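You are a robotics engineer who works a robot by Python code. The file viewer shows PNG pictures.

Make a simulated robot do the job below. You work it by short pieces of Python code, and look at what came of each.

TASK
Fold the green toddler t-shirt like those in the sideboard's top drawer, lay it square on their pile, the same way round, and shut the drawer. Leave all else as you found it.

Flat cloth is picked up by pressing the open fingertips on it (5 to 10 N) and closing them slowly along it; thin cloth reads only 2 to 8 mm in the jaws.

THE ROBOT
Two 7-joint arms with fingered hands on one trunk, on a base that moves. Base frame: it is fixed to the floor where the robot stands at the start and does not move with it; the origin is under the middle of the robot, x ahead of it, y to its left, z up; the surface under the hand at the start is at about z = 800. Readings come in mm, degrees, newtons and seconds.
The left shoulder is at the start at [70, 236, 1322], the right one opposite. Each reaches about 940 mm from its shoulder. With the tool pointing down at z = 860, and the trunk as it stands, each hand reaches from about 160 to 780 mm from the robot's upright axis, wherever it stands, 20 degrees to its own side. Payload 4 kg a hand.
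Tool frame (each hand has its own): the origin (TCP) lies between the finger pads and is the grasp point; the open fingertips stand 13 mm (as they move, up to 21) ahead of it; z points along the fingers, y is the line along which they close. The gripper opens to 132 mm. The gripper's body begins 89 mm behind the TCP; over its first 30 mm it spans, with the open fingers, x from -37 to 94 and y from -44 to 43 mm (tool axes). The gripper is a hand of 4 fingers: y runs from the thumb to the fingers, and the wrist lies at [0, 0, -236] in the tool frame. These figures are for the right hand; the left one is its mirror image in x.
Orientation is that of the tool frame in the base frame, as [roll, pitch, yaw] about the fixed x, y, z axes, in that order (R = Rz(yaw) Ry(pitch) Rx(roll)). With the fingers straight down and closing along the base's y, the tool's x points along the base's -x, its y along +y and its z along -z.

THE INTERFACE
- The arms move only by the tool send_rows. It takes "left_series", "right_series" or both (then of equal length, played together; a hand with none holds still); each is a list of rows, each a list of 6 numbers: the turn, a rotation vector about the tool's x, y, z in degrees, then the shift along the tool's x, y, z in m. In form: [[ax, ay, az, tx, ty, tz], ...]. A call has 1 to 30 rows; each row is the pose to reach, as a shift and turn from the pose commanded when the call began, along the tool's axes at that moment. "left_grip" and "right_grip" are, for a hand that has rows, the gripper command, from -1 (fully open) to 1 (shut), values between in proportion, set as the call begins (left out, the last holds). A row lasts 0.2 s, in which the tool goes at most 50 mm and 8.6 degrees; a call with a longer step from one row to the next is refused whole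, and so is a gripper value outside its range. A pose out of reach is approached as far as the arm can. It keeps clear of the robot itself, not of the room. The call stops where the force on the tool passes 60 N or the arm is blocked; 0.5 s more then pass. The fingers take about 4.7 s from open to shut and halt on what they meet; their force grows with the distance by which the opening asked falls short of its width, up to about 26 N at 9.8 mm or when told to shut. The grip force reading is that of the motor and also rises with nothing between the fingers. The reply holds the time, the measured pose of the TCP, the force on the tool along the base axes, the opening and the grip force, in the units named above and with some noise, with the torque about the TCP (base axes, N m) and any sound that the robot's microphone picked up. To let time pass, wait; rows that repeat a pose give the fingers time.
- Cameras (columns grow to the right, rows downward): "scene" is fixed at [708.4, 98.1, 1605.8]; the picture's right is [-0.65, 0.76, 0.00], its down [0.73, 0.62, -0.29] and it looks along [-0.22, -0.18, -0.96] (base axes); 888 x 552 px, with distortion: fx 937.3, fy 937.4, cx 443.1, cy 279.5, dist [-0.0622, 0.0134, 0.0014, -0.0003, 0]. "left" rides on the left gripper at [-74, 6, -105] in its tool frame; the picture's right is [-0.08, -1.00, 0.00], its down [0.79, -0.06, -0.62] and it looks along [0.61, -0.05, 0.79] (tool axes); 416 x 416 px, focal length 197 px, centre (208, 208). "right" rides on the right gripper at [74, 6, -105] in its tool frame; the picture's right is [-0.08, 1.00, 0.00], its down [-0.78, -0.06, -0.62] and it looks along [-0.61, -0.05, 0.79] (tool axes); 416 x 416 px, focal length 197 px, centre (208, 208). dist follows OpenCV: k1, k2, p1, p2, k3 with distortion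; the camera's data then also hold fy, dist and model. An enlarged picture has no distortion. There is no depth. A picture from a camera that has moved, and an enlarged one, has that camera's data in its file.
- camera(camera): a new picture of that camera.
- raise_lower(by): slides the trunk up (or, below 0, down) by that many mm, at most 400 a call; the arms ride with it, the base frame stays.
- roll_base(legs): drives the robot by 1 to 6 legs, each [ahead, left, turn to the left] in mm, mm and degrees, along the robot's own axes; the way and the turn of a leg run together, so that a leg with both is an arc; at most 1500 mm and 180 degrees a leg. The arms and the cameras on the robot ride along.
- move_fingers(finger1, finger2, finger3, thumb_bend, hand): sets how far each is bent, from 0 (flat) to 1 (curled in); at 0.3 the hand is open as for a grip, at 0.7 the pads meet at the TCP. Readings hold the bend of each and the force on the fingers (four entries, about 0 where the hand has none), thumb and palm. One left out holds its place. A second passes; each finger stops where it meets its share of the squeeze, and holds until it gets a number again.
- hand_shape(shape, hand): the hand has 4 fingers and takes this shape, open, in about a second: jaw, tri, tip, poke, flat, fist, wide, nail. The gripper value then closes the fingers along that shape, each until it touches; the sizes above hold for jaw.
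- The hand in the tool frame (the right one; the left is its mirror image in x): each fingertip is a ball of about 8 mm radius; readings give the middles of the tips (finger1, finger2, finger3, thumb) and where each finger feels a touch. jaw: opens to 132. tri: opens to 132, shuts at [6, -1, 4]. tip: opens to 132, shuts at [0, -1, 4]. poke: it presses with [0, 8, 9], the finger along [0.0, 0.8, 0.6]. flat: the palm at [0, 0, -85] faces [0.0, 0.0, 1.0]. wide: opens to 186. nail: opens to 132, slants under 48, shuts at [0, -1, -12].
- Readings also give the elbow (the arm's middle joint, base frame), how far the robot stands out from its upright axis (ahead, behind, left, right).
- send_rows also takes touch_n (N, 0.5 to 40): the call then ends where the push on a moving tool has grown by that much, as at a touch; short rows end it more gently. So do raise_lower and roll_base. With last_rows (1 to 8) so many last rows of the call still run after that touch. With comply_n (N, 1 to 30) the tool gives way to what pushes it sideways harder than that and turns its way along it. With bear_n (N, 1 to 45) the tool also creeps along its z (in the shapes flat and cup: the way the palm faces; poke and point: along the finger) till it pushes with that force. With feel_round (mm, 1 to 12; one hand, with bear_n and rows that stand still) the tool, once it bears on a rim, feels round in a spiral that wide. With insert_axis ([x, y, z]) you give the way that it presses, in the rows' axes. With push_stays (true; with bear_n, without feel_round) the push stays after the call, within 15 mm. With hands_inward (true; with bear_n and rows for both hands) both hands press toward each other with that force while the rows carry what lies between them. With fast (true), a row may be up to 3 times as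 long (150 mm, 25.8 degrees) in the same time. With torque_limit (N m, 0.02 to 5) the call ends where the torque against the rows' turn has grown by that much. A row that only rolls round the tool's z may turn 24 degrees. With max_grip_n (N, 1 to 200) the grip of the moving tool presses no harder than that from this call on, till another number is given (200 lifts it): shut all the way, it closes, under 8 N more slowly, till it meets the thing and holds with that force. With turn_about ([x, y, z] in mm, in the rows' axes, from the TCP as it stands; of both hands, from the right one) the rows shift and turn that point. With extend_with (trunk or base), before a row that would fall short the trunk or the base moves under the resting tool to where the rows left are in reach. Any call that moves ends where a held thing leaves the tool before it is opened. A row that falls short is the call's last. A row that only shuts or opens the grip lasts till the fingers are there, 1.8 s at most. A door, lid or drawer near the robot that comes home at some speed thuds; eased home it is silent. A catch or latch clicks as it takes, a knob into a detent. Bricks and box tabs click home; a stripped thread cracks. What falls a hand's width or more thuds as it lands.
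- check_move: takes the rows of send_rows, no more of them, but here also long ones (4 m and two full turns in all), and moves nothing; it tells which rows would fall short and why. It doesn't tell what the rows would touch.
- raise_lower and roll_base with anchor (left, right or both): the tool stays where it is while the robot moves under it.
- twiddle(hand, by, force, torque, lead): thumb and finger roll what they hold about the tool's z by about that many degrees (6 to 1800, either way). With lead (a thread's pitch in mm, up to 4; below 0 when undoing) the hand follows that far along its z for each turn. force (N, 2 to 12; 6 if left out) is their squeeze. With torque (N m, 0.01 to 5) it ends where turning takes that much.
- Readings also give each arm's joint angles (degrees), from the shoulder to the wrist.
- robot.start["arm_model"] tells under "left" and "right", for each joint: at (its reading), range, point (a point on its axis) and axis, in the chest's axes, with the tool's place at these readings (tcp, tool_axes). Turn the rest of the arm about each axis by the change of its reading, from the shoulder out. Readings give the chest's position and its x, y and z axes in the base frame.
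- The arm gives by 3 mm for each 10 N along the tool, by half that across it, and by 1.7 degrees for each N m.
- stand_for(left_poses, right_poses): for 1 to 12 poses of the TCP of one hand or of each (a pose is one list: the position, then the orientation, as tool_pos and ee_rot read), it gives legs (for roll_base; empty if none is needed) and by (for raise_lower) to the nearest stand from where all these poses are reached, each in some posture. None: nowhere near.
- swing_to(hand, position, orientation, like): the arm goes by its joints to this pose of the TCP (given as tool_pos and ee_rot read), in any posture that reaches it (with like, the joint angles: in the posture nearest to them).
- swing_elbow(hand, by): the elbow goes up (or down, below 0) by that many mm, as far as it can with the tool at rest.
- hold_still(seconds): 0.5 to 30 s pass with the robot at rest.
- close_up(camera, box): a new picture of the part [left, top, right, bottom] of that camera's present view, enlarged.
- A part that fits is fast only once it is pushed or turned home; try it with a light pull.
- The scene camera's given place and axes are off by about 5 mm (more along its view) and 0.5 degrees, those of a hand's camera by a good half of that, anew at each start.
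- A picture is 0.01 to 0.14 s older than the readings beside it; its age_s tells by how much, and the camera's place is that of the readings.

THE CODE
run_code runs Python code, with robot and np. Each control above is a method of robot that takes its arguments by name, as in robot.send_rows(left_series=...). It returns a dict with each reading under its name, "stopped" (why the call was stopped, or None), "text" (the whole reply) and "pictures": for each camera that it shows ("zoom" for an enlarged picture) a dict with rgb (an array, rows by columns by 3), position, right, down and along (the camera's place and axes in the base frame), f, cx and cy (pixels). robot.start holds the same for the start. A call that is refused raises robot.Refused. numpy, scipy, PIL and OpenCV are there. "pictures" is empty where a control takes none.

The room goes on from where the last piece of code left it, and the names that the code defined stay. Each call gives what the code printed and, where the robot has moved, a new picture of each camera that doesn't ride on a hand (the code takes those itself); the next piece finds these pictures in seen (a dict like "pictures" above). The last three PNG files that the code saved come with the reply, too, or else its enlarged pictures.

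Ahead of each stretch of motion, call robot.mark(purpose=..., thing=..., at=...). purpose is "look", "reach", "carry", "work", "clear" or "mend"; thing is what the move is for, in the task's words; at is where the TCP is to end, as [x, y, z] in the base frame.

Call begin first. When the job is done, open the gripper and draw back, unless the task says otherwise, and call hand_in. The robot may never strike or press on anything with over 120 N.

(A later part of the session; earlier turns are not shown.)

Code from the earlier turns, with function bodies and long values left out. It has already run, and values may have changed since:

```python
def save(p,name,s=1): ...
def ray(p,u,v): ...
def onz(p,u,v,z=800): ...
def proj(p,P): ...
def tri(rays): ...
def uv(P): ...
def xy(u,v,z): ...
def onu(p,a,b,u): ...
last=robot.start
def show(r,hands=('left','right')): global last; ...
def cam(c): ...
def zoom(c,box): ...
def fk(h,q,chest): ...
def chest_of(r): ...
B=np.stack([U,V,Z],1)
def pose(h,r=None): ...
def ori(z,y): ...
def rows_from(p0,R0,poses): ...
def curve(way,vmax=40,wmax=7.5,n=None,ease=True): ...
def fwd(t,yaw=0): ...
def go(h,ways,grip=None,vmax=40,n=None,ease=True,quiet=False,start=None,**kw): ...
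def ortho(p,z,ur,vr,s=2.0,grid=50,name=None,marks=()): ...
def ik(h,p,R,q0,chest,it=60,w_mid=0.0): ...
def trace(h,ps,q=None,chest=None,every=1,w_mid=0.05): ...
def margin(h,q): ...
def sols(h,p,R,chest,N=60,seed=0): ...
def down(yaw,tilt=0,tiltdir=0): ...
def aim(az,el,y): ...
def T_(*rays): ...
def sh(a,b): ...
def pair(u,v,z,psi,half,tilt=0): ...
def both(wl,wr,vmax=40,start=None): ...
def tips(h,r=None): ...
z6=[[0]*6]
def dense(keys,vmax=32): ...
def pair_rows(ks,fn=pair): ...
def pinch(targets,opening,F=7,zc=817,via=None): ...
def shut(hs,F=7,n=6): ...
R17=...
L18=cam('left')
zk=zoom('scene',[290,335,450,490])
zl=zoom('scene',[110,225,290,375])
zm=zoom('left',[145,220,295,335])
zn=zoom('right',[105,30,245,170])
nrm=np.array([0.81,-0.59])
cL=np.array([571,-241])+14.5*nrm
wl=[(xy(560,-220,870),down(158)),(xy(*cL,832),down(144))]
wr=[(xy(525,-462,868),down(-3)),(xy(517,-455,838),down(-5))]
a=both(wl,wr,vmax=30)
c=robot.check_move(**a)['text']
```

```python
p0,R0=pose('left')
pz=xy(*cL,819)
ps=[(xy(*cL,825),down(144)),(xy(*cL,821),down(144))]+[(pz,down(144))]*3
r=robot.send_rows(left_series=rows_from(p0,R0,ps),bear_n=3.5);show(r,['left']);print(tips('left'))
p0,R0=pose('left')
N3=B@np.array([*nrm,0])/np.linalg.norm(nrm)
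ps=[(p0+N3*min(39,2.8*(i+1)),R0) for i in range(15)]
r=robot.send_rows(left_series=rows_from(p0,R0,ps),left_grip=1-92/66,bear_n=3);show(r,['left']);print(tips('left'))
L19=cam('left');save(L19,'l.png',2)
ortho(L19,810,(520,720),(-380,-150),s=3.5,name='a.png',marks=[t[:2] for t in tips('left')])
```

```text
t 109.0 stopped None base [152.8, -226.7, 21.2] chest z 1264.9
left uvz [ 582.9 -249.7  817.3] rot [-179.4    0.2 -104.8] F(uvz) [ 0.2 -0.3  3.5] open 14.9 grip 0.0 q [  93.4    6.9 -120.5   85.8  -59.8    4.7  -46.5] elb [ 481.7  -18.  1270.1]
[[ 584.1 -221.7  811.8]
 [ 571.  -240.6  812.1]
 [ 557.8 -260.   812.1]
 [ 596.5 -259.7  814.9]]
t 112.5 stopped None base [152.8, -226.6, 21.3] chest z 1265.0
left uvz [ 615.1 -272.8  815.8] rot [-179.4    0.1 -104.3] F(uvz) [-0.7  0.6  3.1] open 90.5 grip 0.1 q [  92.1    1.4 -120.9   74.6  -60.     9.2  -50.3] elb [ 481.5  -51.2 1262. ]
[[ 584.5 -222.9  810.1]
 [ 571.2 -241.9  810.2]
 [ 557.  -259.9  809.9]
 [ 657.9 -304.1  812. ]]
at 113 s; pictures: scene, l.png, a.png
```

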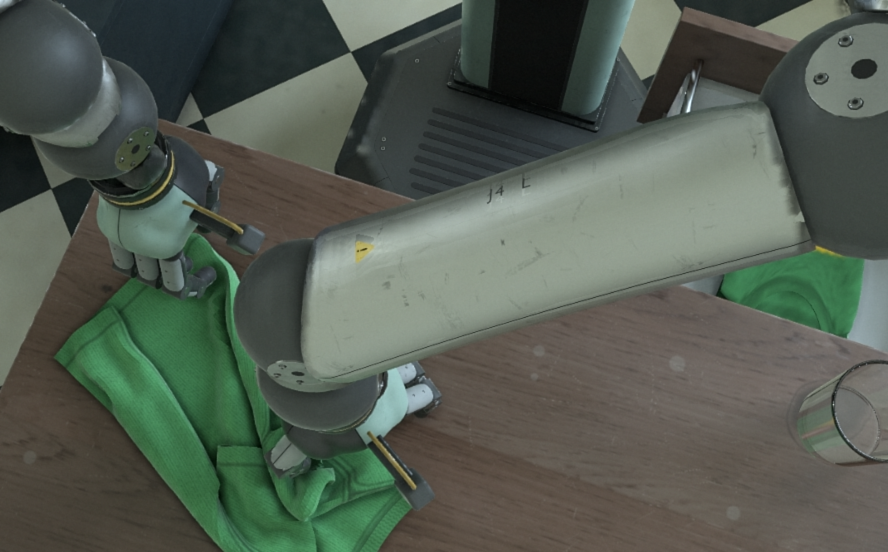

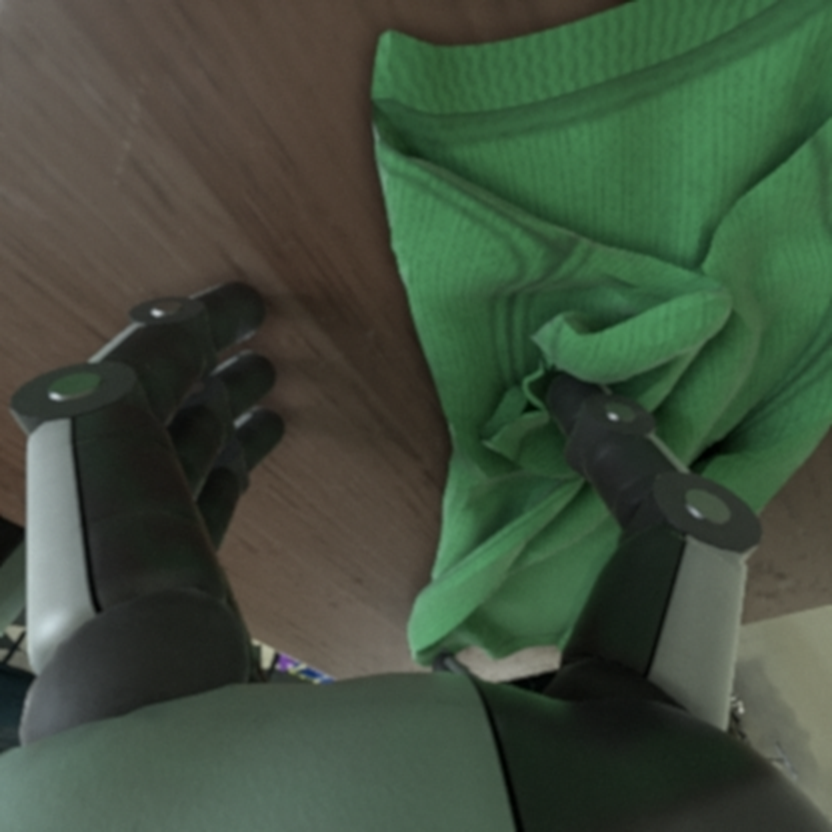

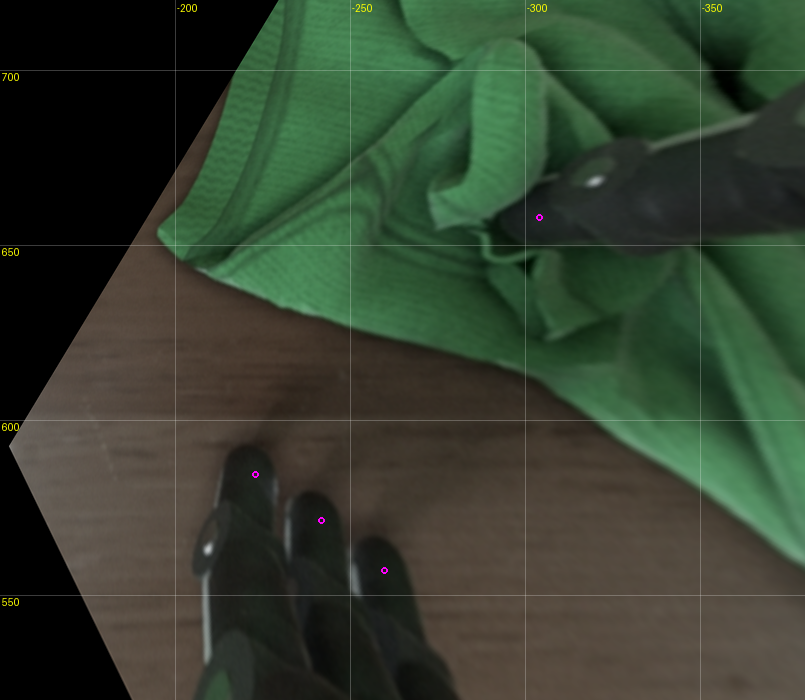

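```python
S11=cam('scene');ortho(S11,806,(450,820),(-580,-120),s=2.2,name='a.png')
R20=cam('right');save(R20,'r.png',2)
print(last['left_wrist_torque'],last['left_finger forces'])
```

```text
[-0.04, -0.14, -0.01] [0.1, 0.0, 0.0, 0.0, 0.1, 0.0]
at 113 s; pictures: a.png, r.png
```

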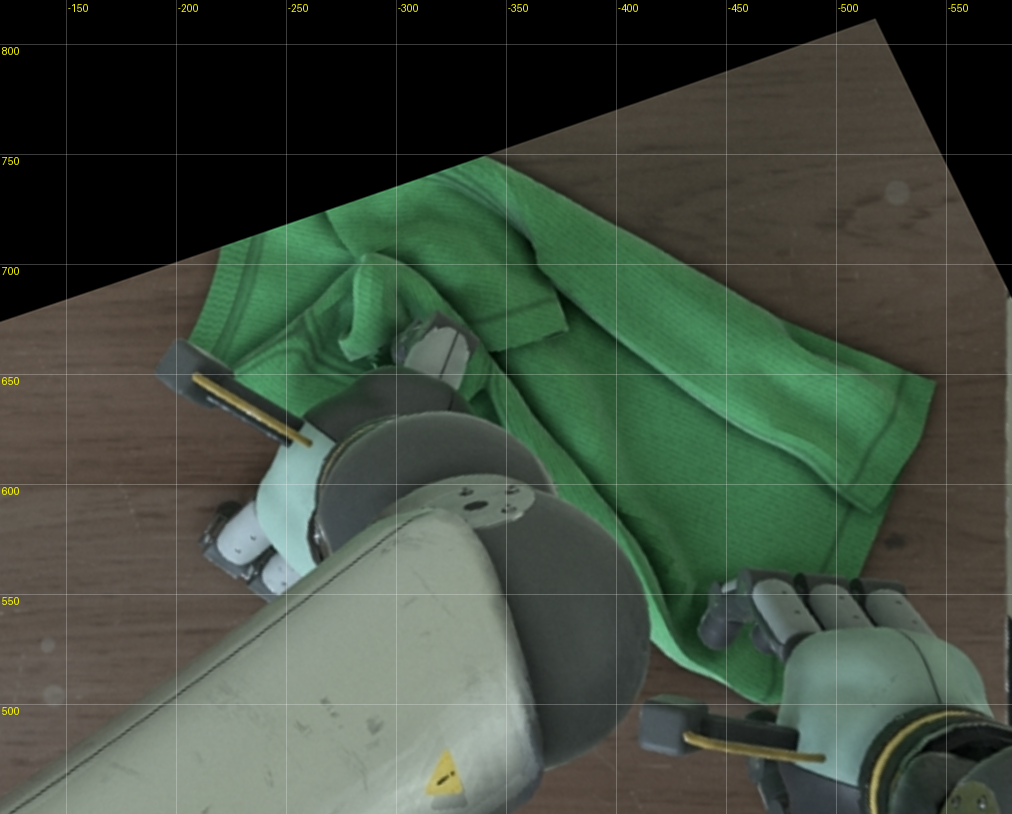

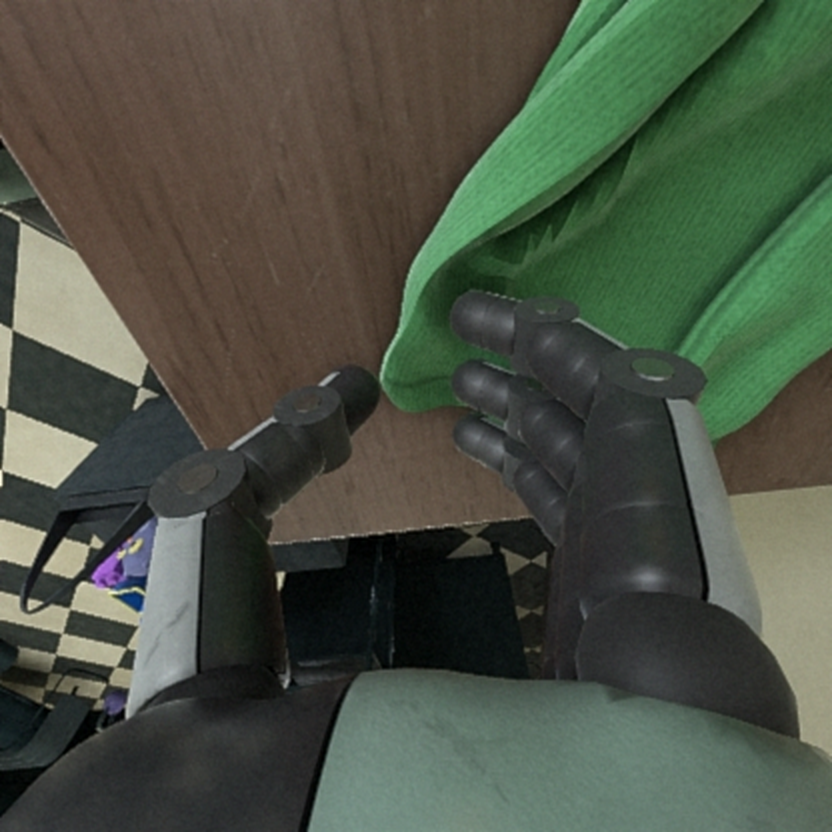

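```python
robot.mark(purpose='mend',thing='the green t-shirt (draw it straight again)',at=list(xy(543,-214,816)))
p0,R0=pose('left')
D=xy(-72,58,0)
ps=curve([(p0,R0),(p0+D,R0)],vmax=12)
r=robot.send_rows(left_series=rows_from(p0,R0,ps),bear_n=3);show(r,['left']);print(tips('left'))
S11=cam('scene');ortho(S11,806,(450,780),(-560,-120),s=2.4,name='a.png')
R19=cam('right');save(R19,'r.png',2)
ortho(R19,815,(450,650),(-540,-350),s=3.5,name='b.png',marks=[t[:2] for t in tips('right')])
```

```text
t 115.1 stopped None base [152.8, -226.7, 21.2] chest z 1265.0
left uvz [ 543.4 -214.5  815.4] rot [-179.4    0.1 -104.3] F(uvz) [ 0.9 -0.9  3.1] open 91.1 grip 0.0 q [  93.6   14.2 -120.3   97.9  -59.9   -1.1  -42.9] elb [ 477.2   25.5 1271. ]
[[ 512.9 -164.5  809.7]
 [ 499.6 -183.6  809.8]
 [ 485.3 -201.5  809.5]
 [ 587.5 -246.7  812.9]]
at 115 s; pictures: scene, a.png, r.png, b.png
```

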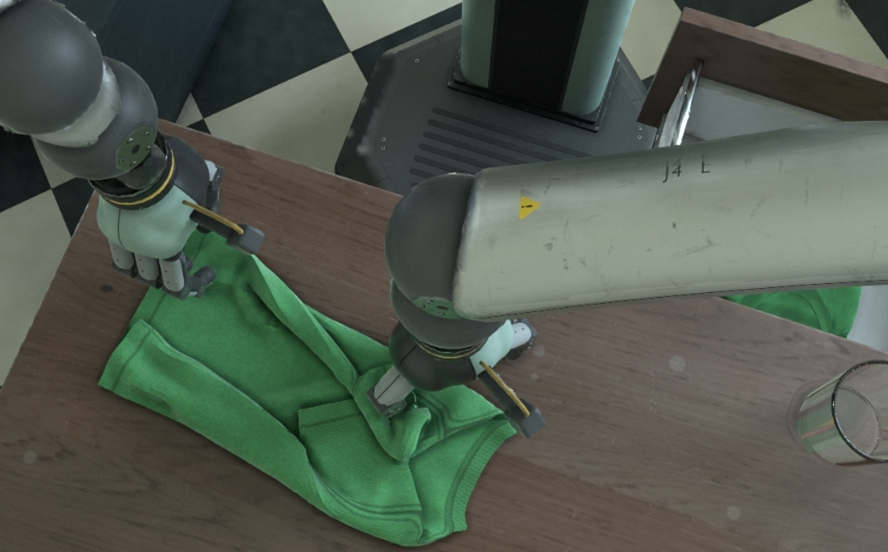

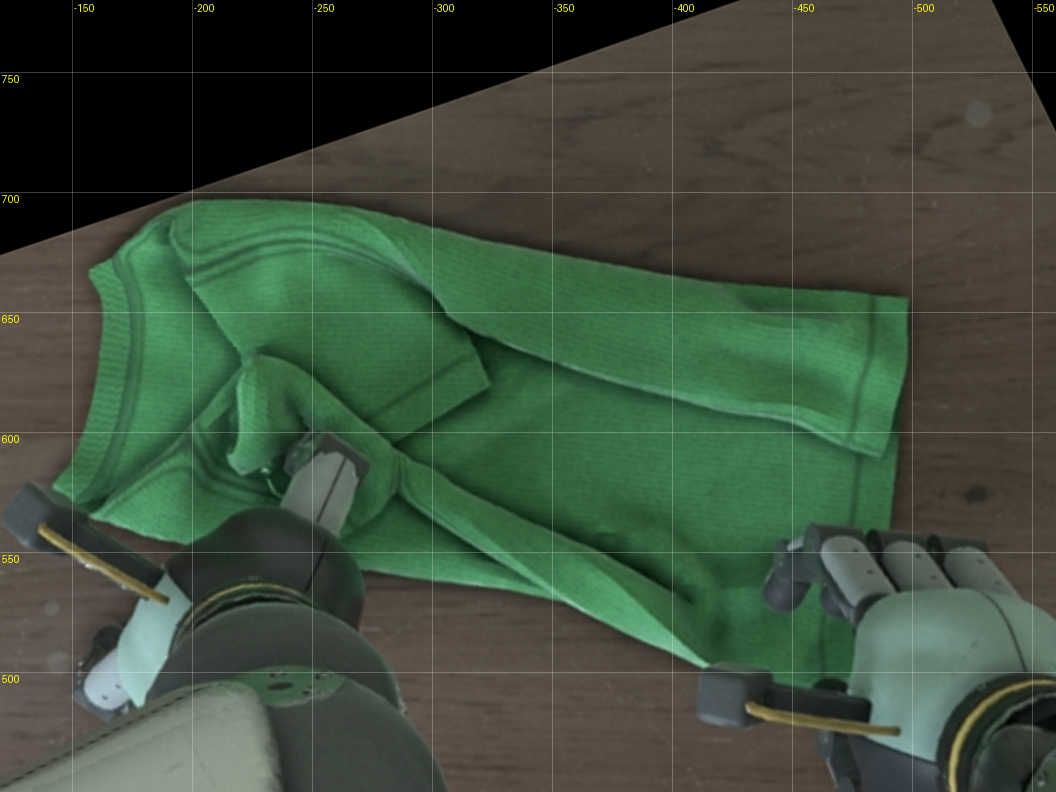

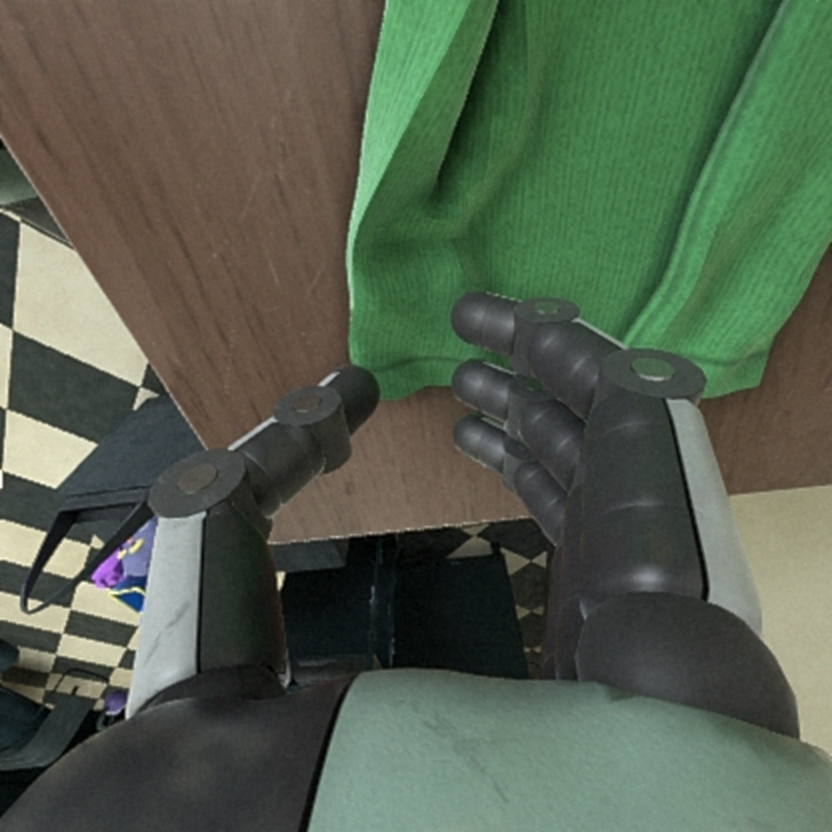

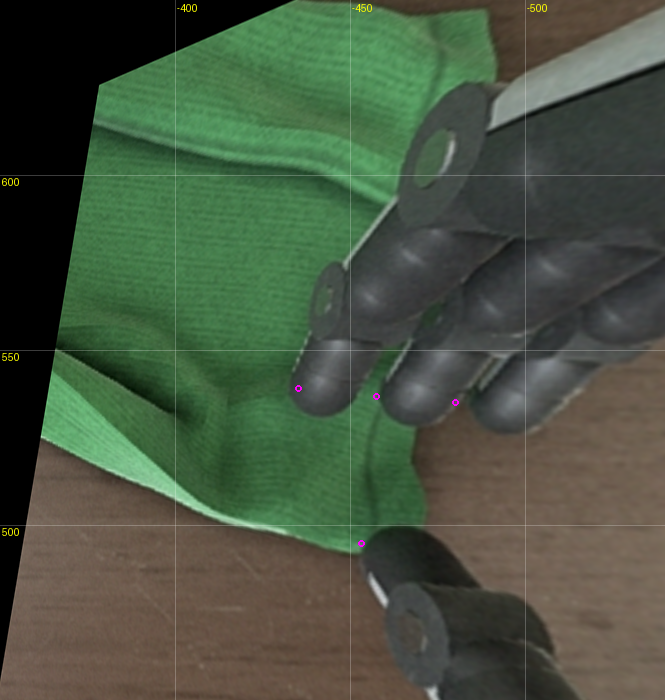

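```python
robot.mark(purpose='mend',thing="the green t-shirt's hem corner (fold it in)",at=list(xy(498,-441,815)))
r=go('right',[(xy(500,-443,830),down(-5)),(xy(497,-441,819),down(-5))],vmax=12)
p0,R0=pose('right')
r=robot.send_rows(right_series=rows_from(p0,R0,[(xy(497,-441,816),down(-5))]*3),bear_n=2.5);show(r,['right'])
R19=cam('right');save(R19,'a.png',2)
r=shut(['right'],F=2.5,n=4)
R20=cam('right');save(R20,'r.png',2)
```

```text
t 116.5 stopped None base [152.8, -226.7, 21.2] chest z 1265.0
right uvz [ 497.2 -440.6  818. ] rot [-180.    -0.2  106.4] F(uvz) [ 0.1 -0.4  0.2] open 23.2 grip 0.1 q [  89.4   36.9 -115.1  113.3  -66.4  -10.4  169.2] elb [ 426. -689. 1249.]
t 117.6 stopped None base [152.8, -226.7, 21.3] chest z 1265.1
right uvz [ 497.5 -441.3  815.4] rot [179.8   0.2 106.5] F(uvz) [0.2 0.3 1.7] open 23.2 grip 0.1 q [  89.1   36.6 -115.3  113.   -66.4  -11.   169.2] elb [ 426.8 -687.1 1247.1]
t 120.0 stopped None base [152.8, -226.7, 21.3] chest z 1265.0
right uvz [ 497.2 -440.8  816.5] rot [179.8   0.2 106.4] F(uvz) [0.5 0.4 2.8] open 0.0 grip 25.5 q [  89.2   36.5 -115.2  113.1  -66.6  -10.8  169.5] elb [ 427.9 -687.5 1248.1]
[[23.0, -4.1, 3.4], [-0.2, 11.0, 6.5], [-23.4, -9.1, -1.3], [0.2, -6.2, 3.6]]
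at 120 s; pictures: scene, a.png, r.png
```

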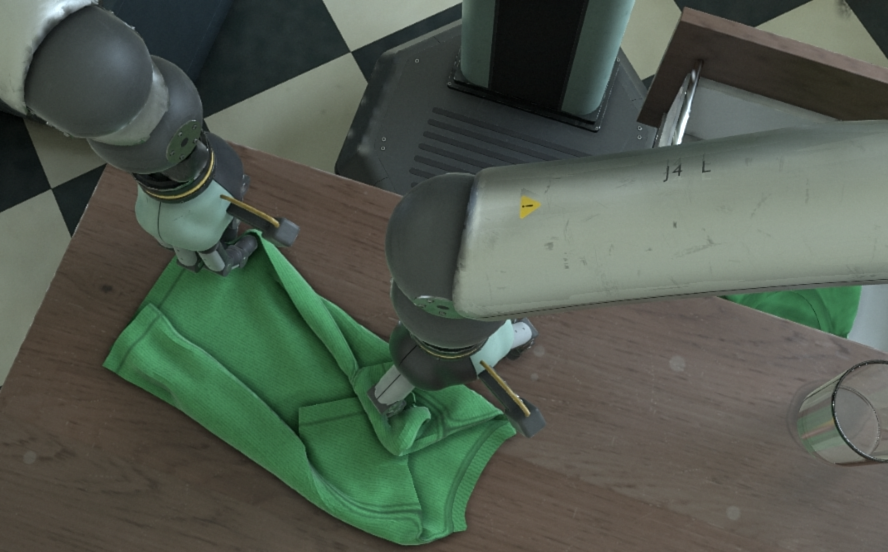

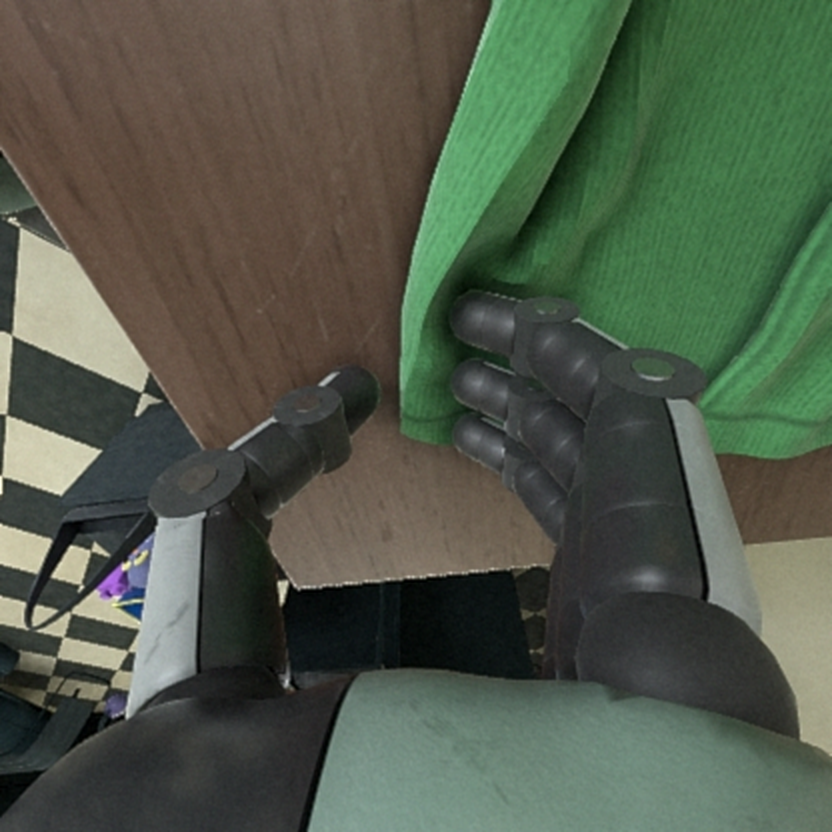

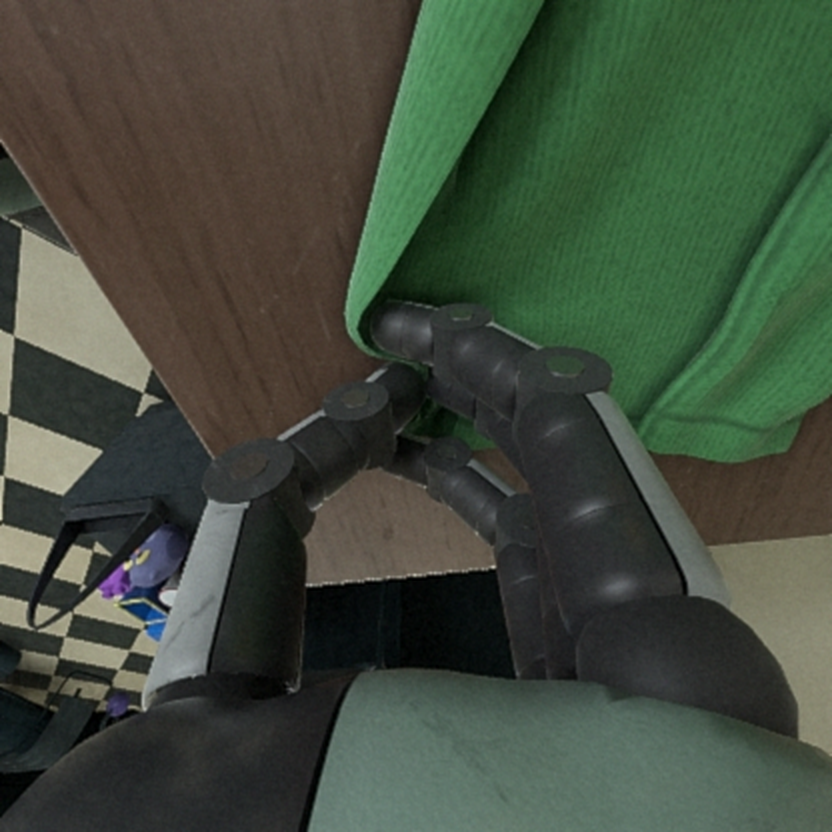

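```python
r=go('right',[(xy(494,-440,835),down(-3)),(xy(503,-442,851),down(-2)),(xy(528,-447,846),down(-3)),(xy(547,-451,826),down(-5))],vmax=14)
R20=cam('right');save(R20,'r.png',2)
S11=cam('scene');ortho(S11,806,(450,780),(-560,-120),s=2.4,name='a.png')
```

```text
t 122.1 stopped None base [152.8, -226.7, 21.2] chest z 1267.3
right uvz [ 547.  -451.5  825. ] rot [-179.6    0.   106.8] F(uvz) [0.1 0.1 0.2] open 0.0 grip 26.4 q [  90.4   35.4 -114.4  103.6  -66.4   -5.1  161.4] elb [ 431.3 -681.2 1256.3]
at 122 s; pictures: scene, r.png, a.png
```

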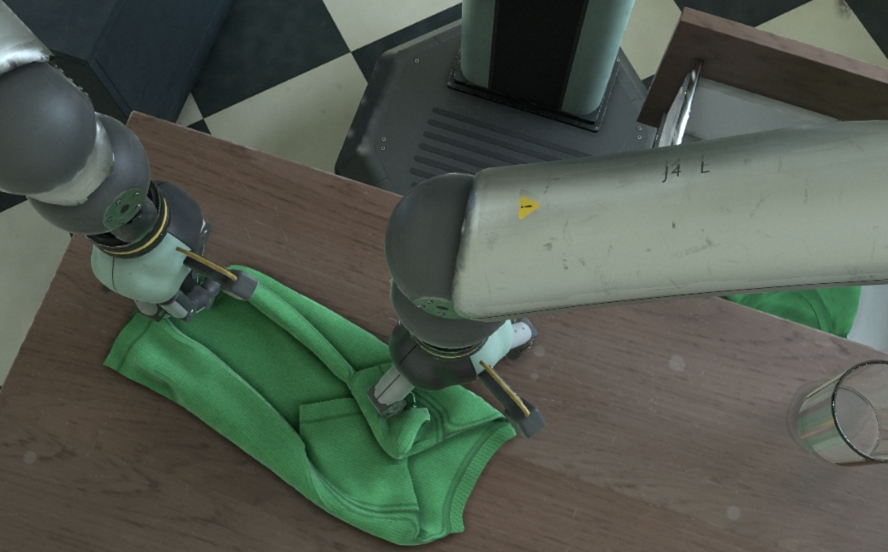

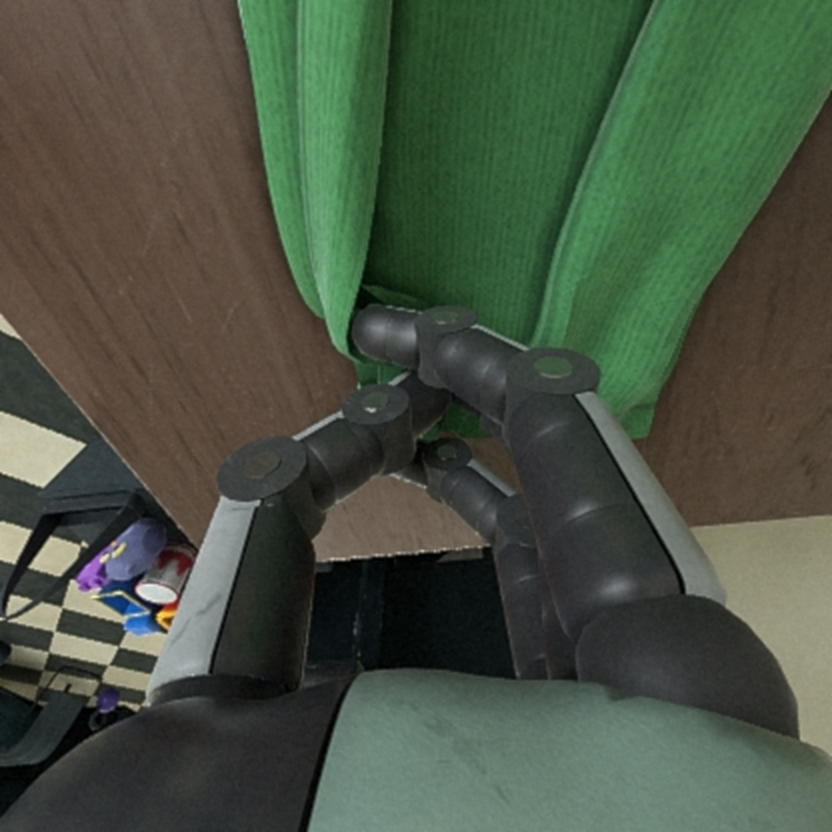

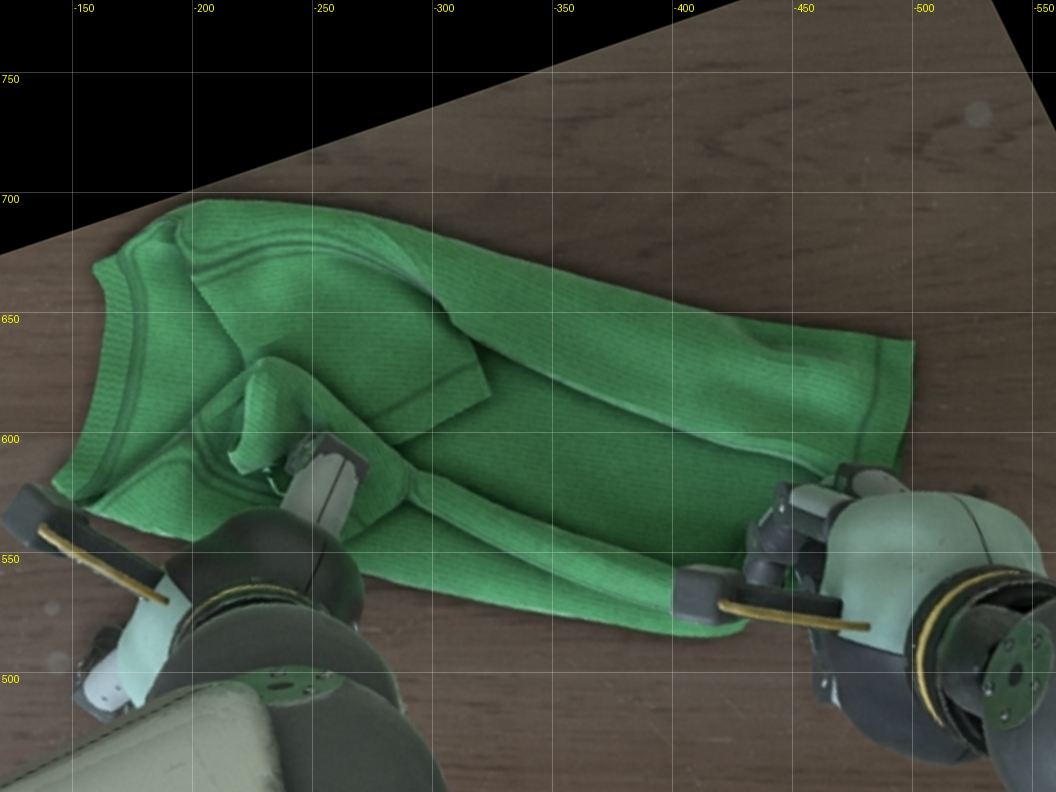

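```python
r=robot.send_rows(right_series=z6,right_grip=1-30/66);show(r,['right'])
R20=cam('right');save(R20,'a.png',2)
```

```text
t 123.1 stopped None base [152.8, -226.7, 21.2] chest z 1267.2
right uvz [ 546.9 -451.8  825.1] rot [-179.7    0.   106.8] F(uvz) [ 0.2 -0.6 -0.1] open 29.6 grip 0.2 q [  90.4   35.5 -114.4  103.7  -66.4   -5.2  161.5] elb [ 430.8 -682.1 1256.9]
at 123 s; pictures: scene, a.png
```

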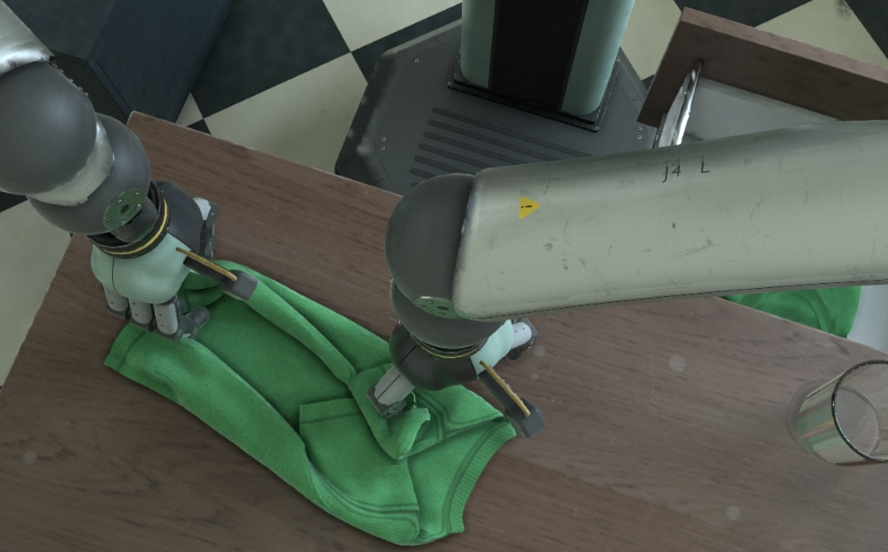

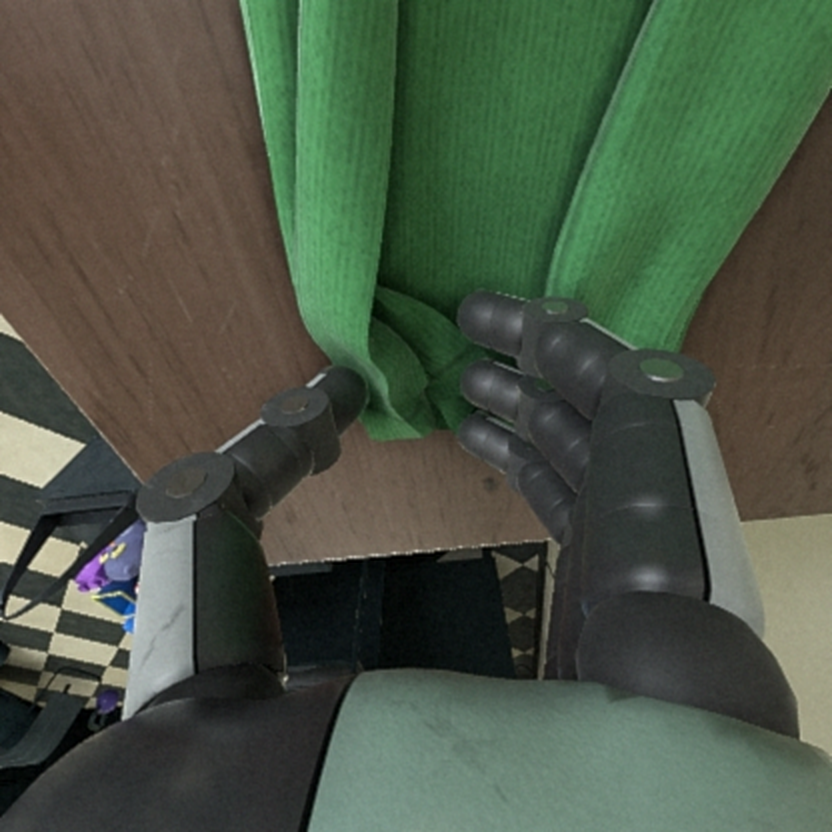

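```python
r=go('right',[(xy(570,-453,826),down(-5)),(xy(590,-455,831),down(-5)),(xy(596,-465,852),down(0)),(xy(580,-505,880),down(15))],vmax=16)
robot.mark(purpose='clear',thing='the green t-shirt',at=list(xy(480,-120,890)))
r=go('left',[(xy(543,-214,850),down(144)),(xy(520,-170,882),down(155)),(xy(480,-110,890),down(175))],vmax=30)
S12=cam('scene');ortho(S12,806,(450,780),(-560,-120),s=2.4,name='a.png')
R21=cam('right');save(R21,'r.png',2)
```

```text
t 125.5 stopped None base [152.8, -226.7, 21.3] chest z 1263.9
right uvz [ 579.7 -505.4  879.8] rot [179.6   0.  126.1] F(uvz) [ 0.2 -0.5 -0.2] open 30.4 grip 0.1 q [  99.5   41.3 -116.4  102.8  -68.5    2.1  135.4] elb [ 409.5 -711.6 1297.1]
t 127.6 stopped None base [152.8, -226.7, 21.2] chest z 1265.6
left uvz [ 480.6 -108.8  889.3] rot [179.8   0.1 -73.6] F(uvz) [0.2 0.1 0. ] open 91.8 grip 0.0 q [ 101.3   35.8 -116.5  122.6  -68.4   -2.7  -10.7] elb [ 428.3  148.  1311.1]
at 128 s; pictures: scene, a.png, r.png
```

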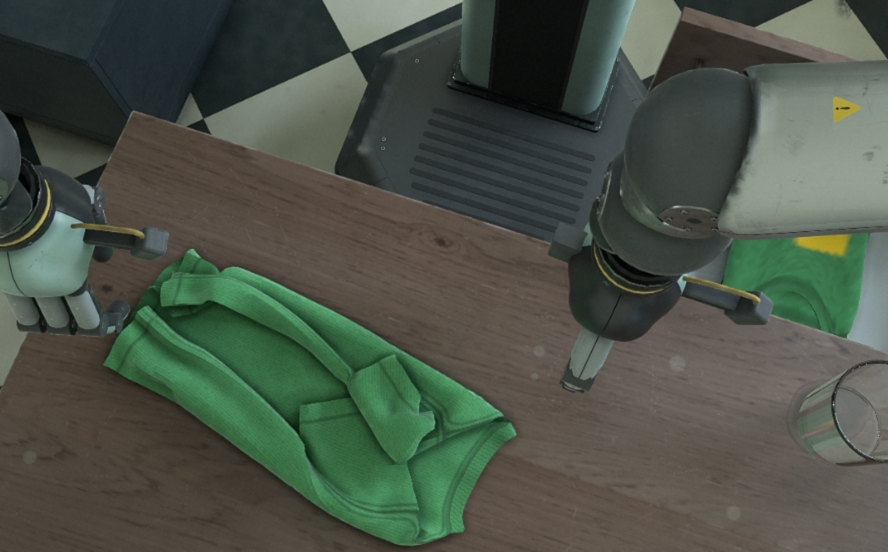

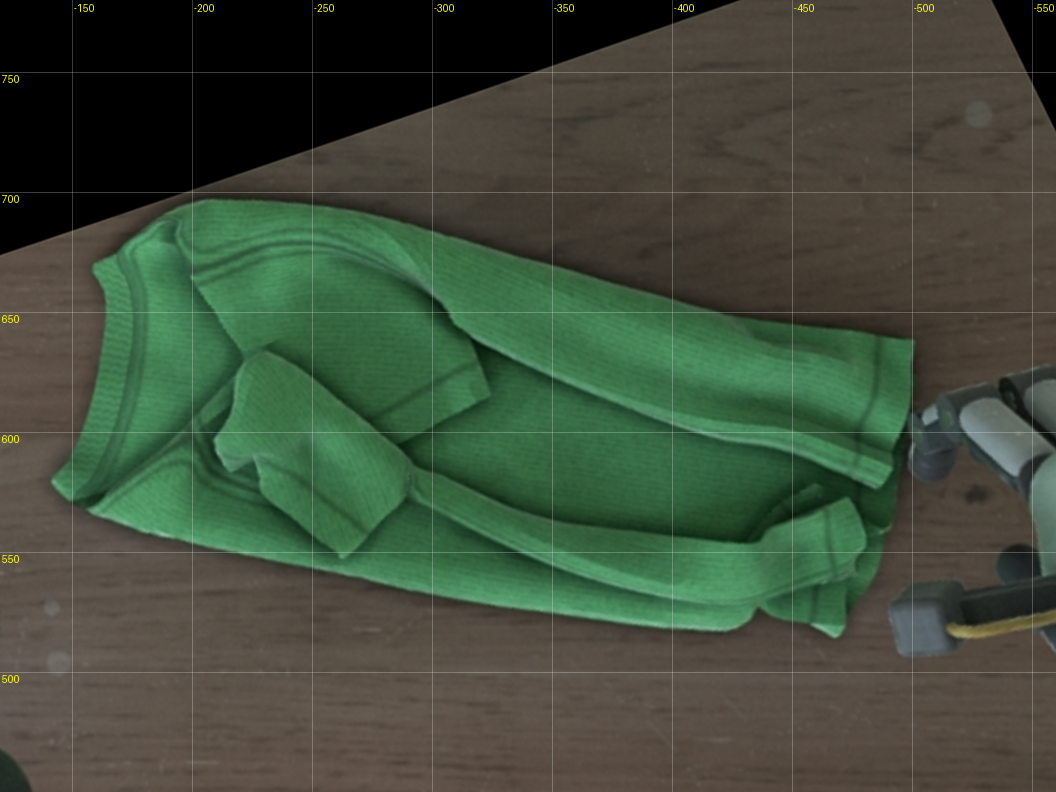

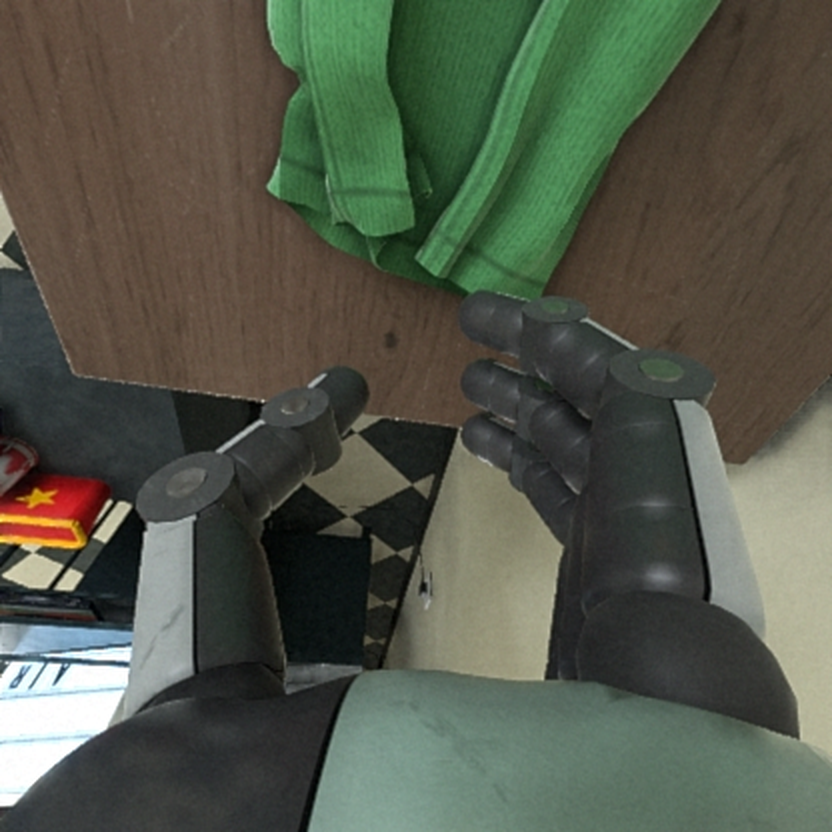

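```python
Rh=down(82,2.5,82)
robot.mark(purpose='reach',thing="the green t-shirt's hem",at=list(xy(587,-461,816)))
r=pinch({'right':(587,-461,Rh)},31,F=8,zc=821,via={'right':[(xy(586,-468,858),down(70,2,70))]})
R22=cam('right');save(R22,'r.png',2)
ortho(R22,806,(490,690),(-540,-370),s=3.5,name='b.png',marks=[t[:2] for t in tips('right')])
print(last['right_wrist_torque'])
```

```text
t 130.1 stopped None base [152.8, -226.7, 21.2] chest z 1266.3
right uvz [ 586.8 -460.7  828.3] rot [ 177.8   -0.1 -166.5] F(uvz) [-0.  -0.6 -0.1] open 31.0 grip 0.1 q [  97.8   32.5 -125.2   97.7  -56.3    3.2   71.8] elb [ 438.2 -669.  1289.9]
t 131.7 stopped None base [152.8, -226.7, 21.3] chest z 1266.4
right uvz [ 587.1 -460.7  814.8] rot [ 177.4    0.1 -166.7] F(uvz) [-1.2 -1.1  7.8] open 31.0 grip 0.0 q [  96.    32.3 -125.4   96.4  -55.     2.2   71. ] elb [ 438.7 -667.2 1281. ]
right [[567.498083645966, -434.4228252229671, 810.2088033822872], [590.6161883701216, -437.3414780015627, 810.966893034618], [613.6888591933669, -439.8868053105622, 810.3398603622428], [583.8214743349921, -483.6706939869554, 810.4419098352254]]
[-0.04, 0.04, -0.02]
at 132 s; pictures: scene, r.png, b.png
```

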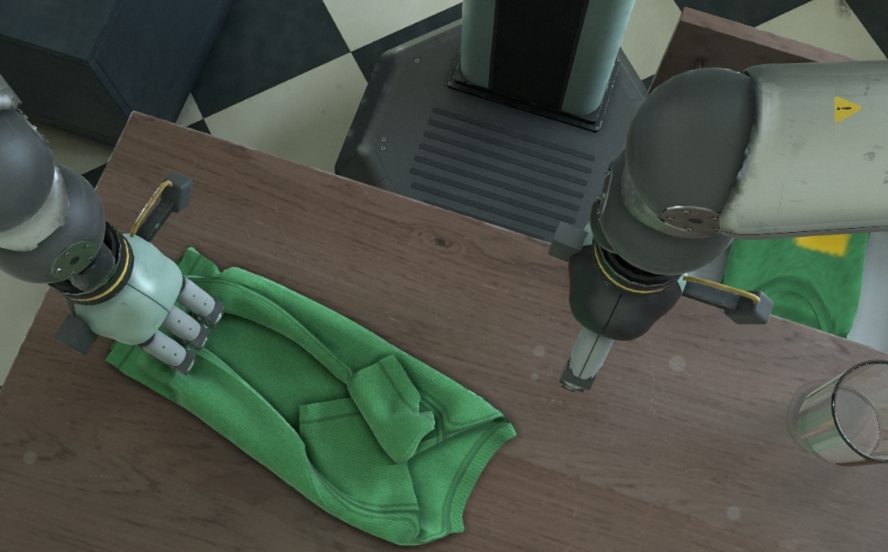

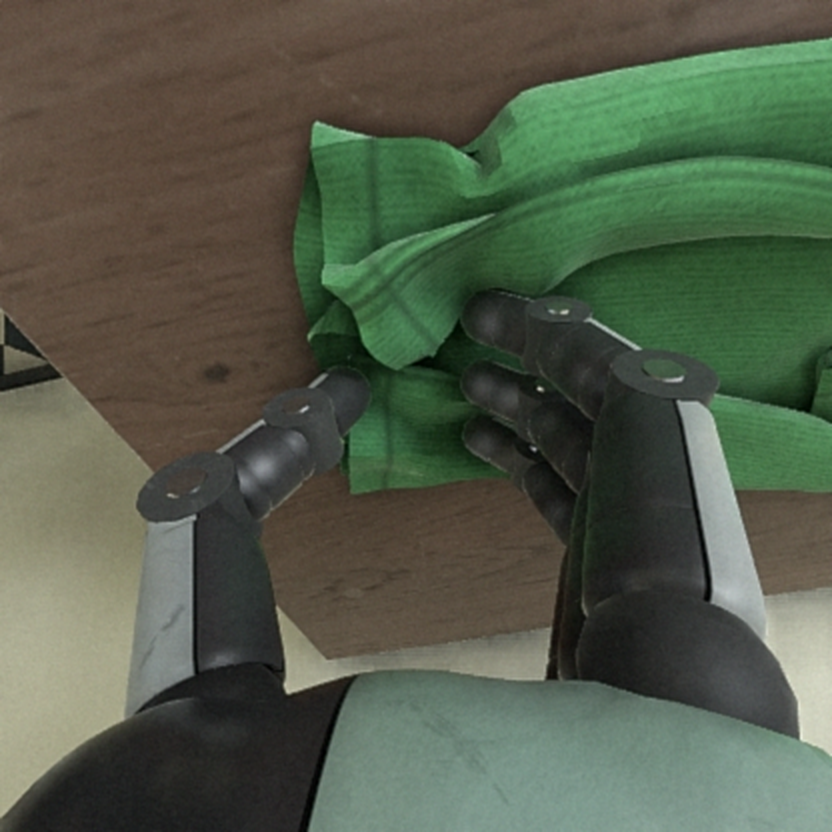

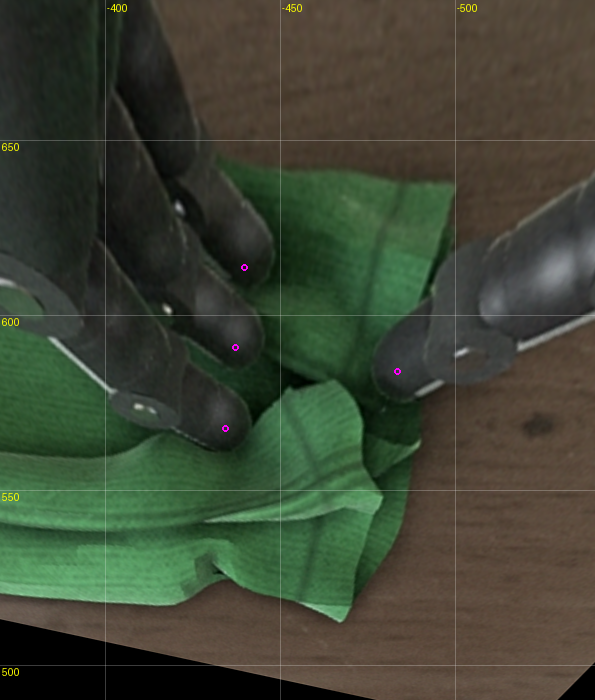

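```python
r=shut(['right'],F=8)
robot.mark(purpose='work',thing='the green t-shirt (fold the hem up to the shoulders)',at=list(xy(618,-215,830)))
S13=cam('scene');ortho(S13,806,(450,780),(-560,-120),s=2.4,name='b.png')
r=go('right',[(xy(588,-458,840),down(82,1,82)),(xy(592,-428,895),down(82))],vmax=22)
R22=cam('right');save(R22,'r.png',2)
S13=cam('scene');ortho(S13,806,(450,780),(-560,-120),s=2.4,name='a.png')
```

```text
t 134.9 stopped None base [152.8, -226.7, 21.2] chest z 1266.4
right uvz [ 587.8 -460.4  814.8] rot [ 177.1    0.3 -166.6] F(uvz) [-0.  -1.4  9.4] open 0.0 grip 26.8 q [  95.9   32.6 -125.2   96.5  -54.7    2.    70.8] elb [ 438.1 -668.8 1280.1]
[[22.7, -12.7, -1.8], [0.4, 8.9, 6.0], [-22.4, -0.1, 3.5], [0.1, -9.2, 1.8]]
t 137.3 stopped None base [152.8, -226.7, 21.3] chest z 1266.5
right uvz [ 591.  -428.2  890.7] rot [-179.6   -0.2 -166.6] F(uvz) [ 0.2 -0.2 -0.3] open 0.0 grip 25.8 q [ 103.5   27.9 -121.1   99.3  -64.1    7.8   77.8] elb [ 446.5 -642.2 1325. ]
at 137 s; pictures: scene, b.png, r.png, a.png
```

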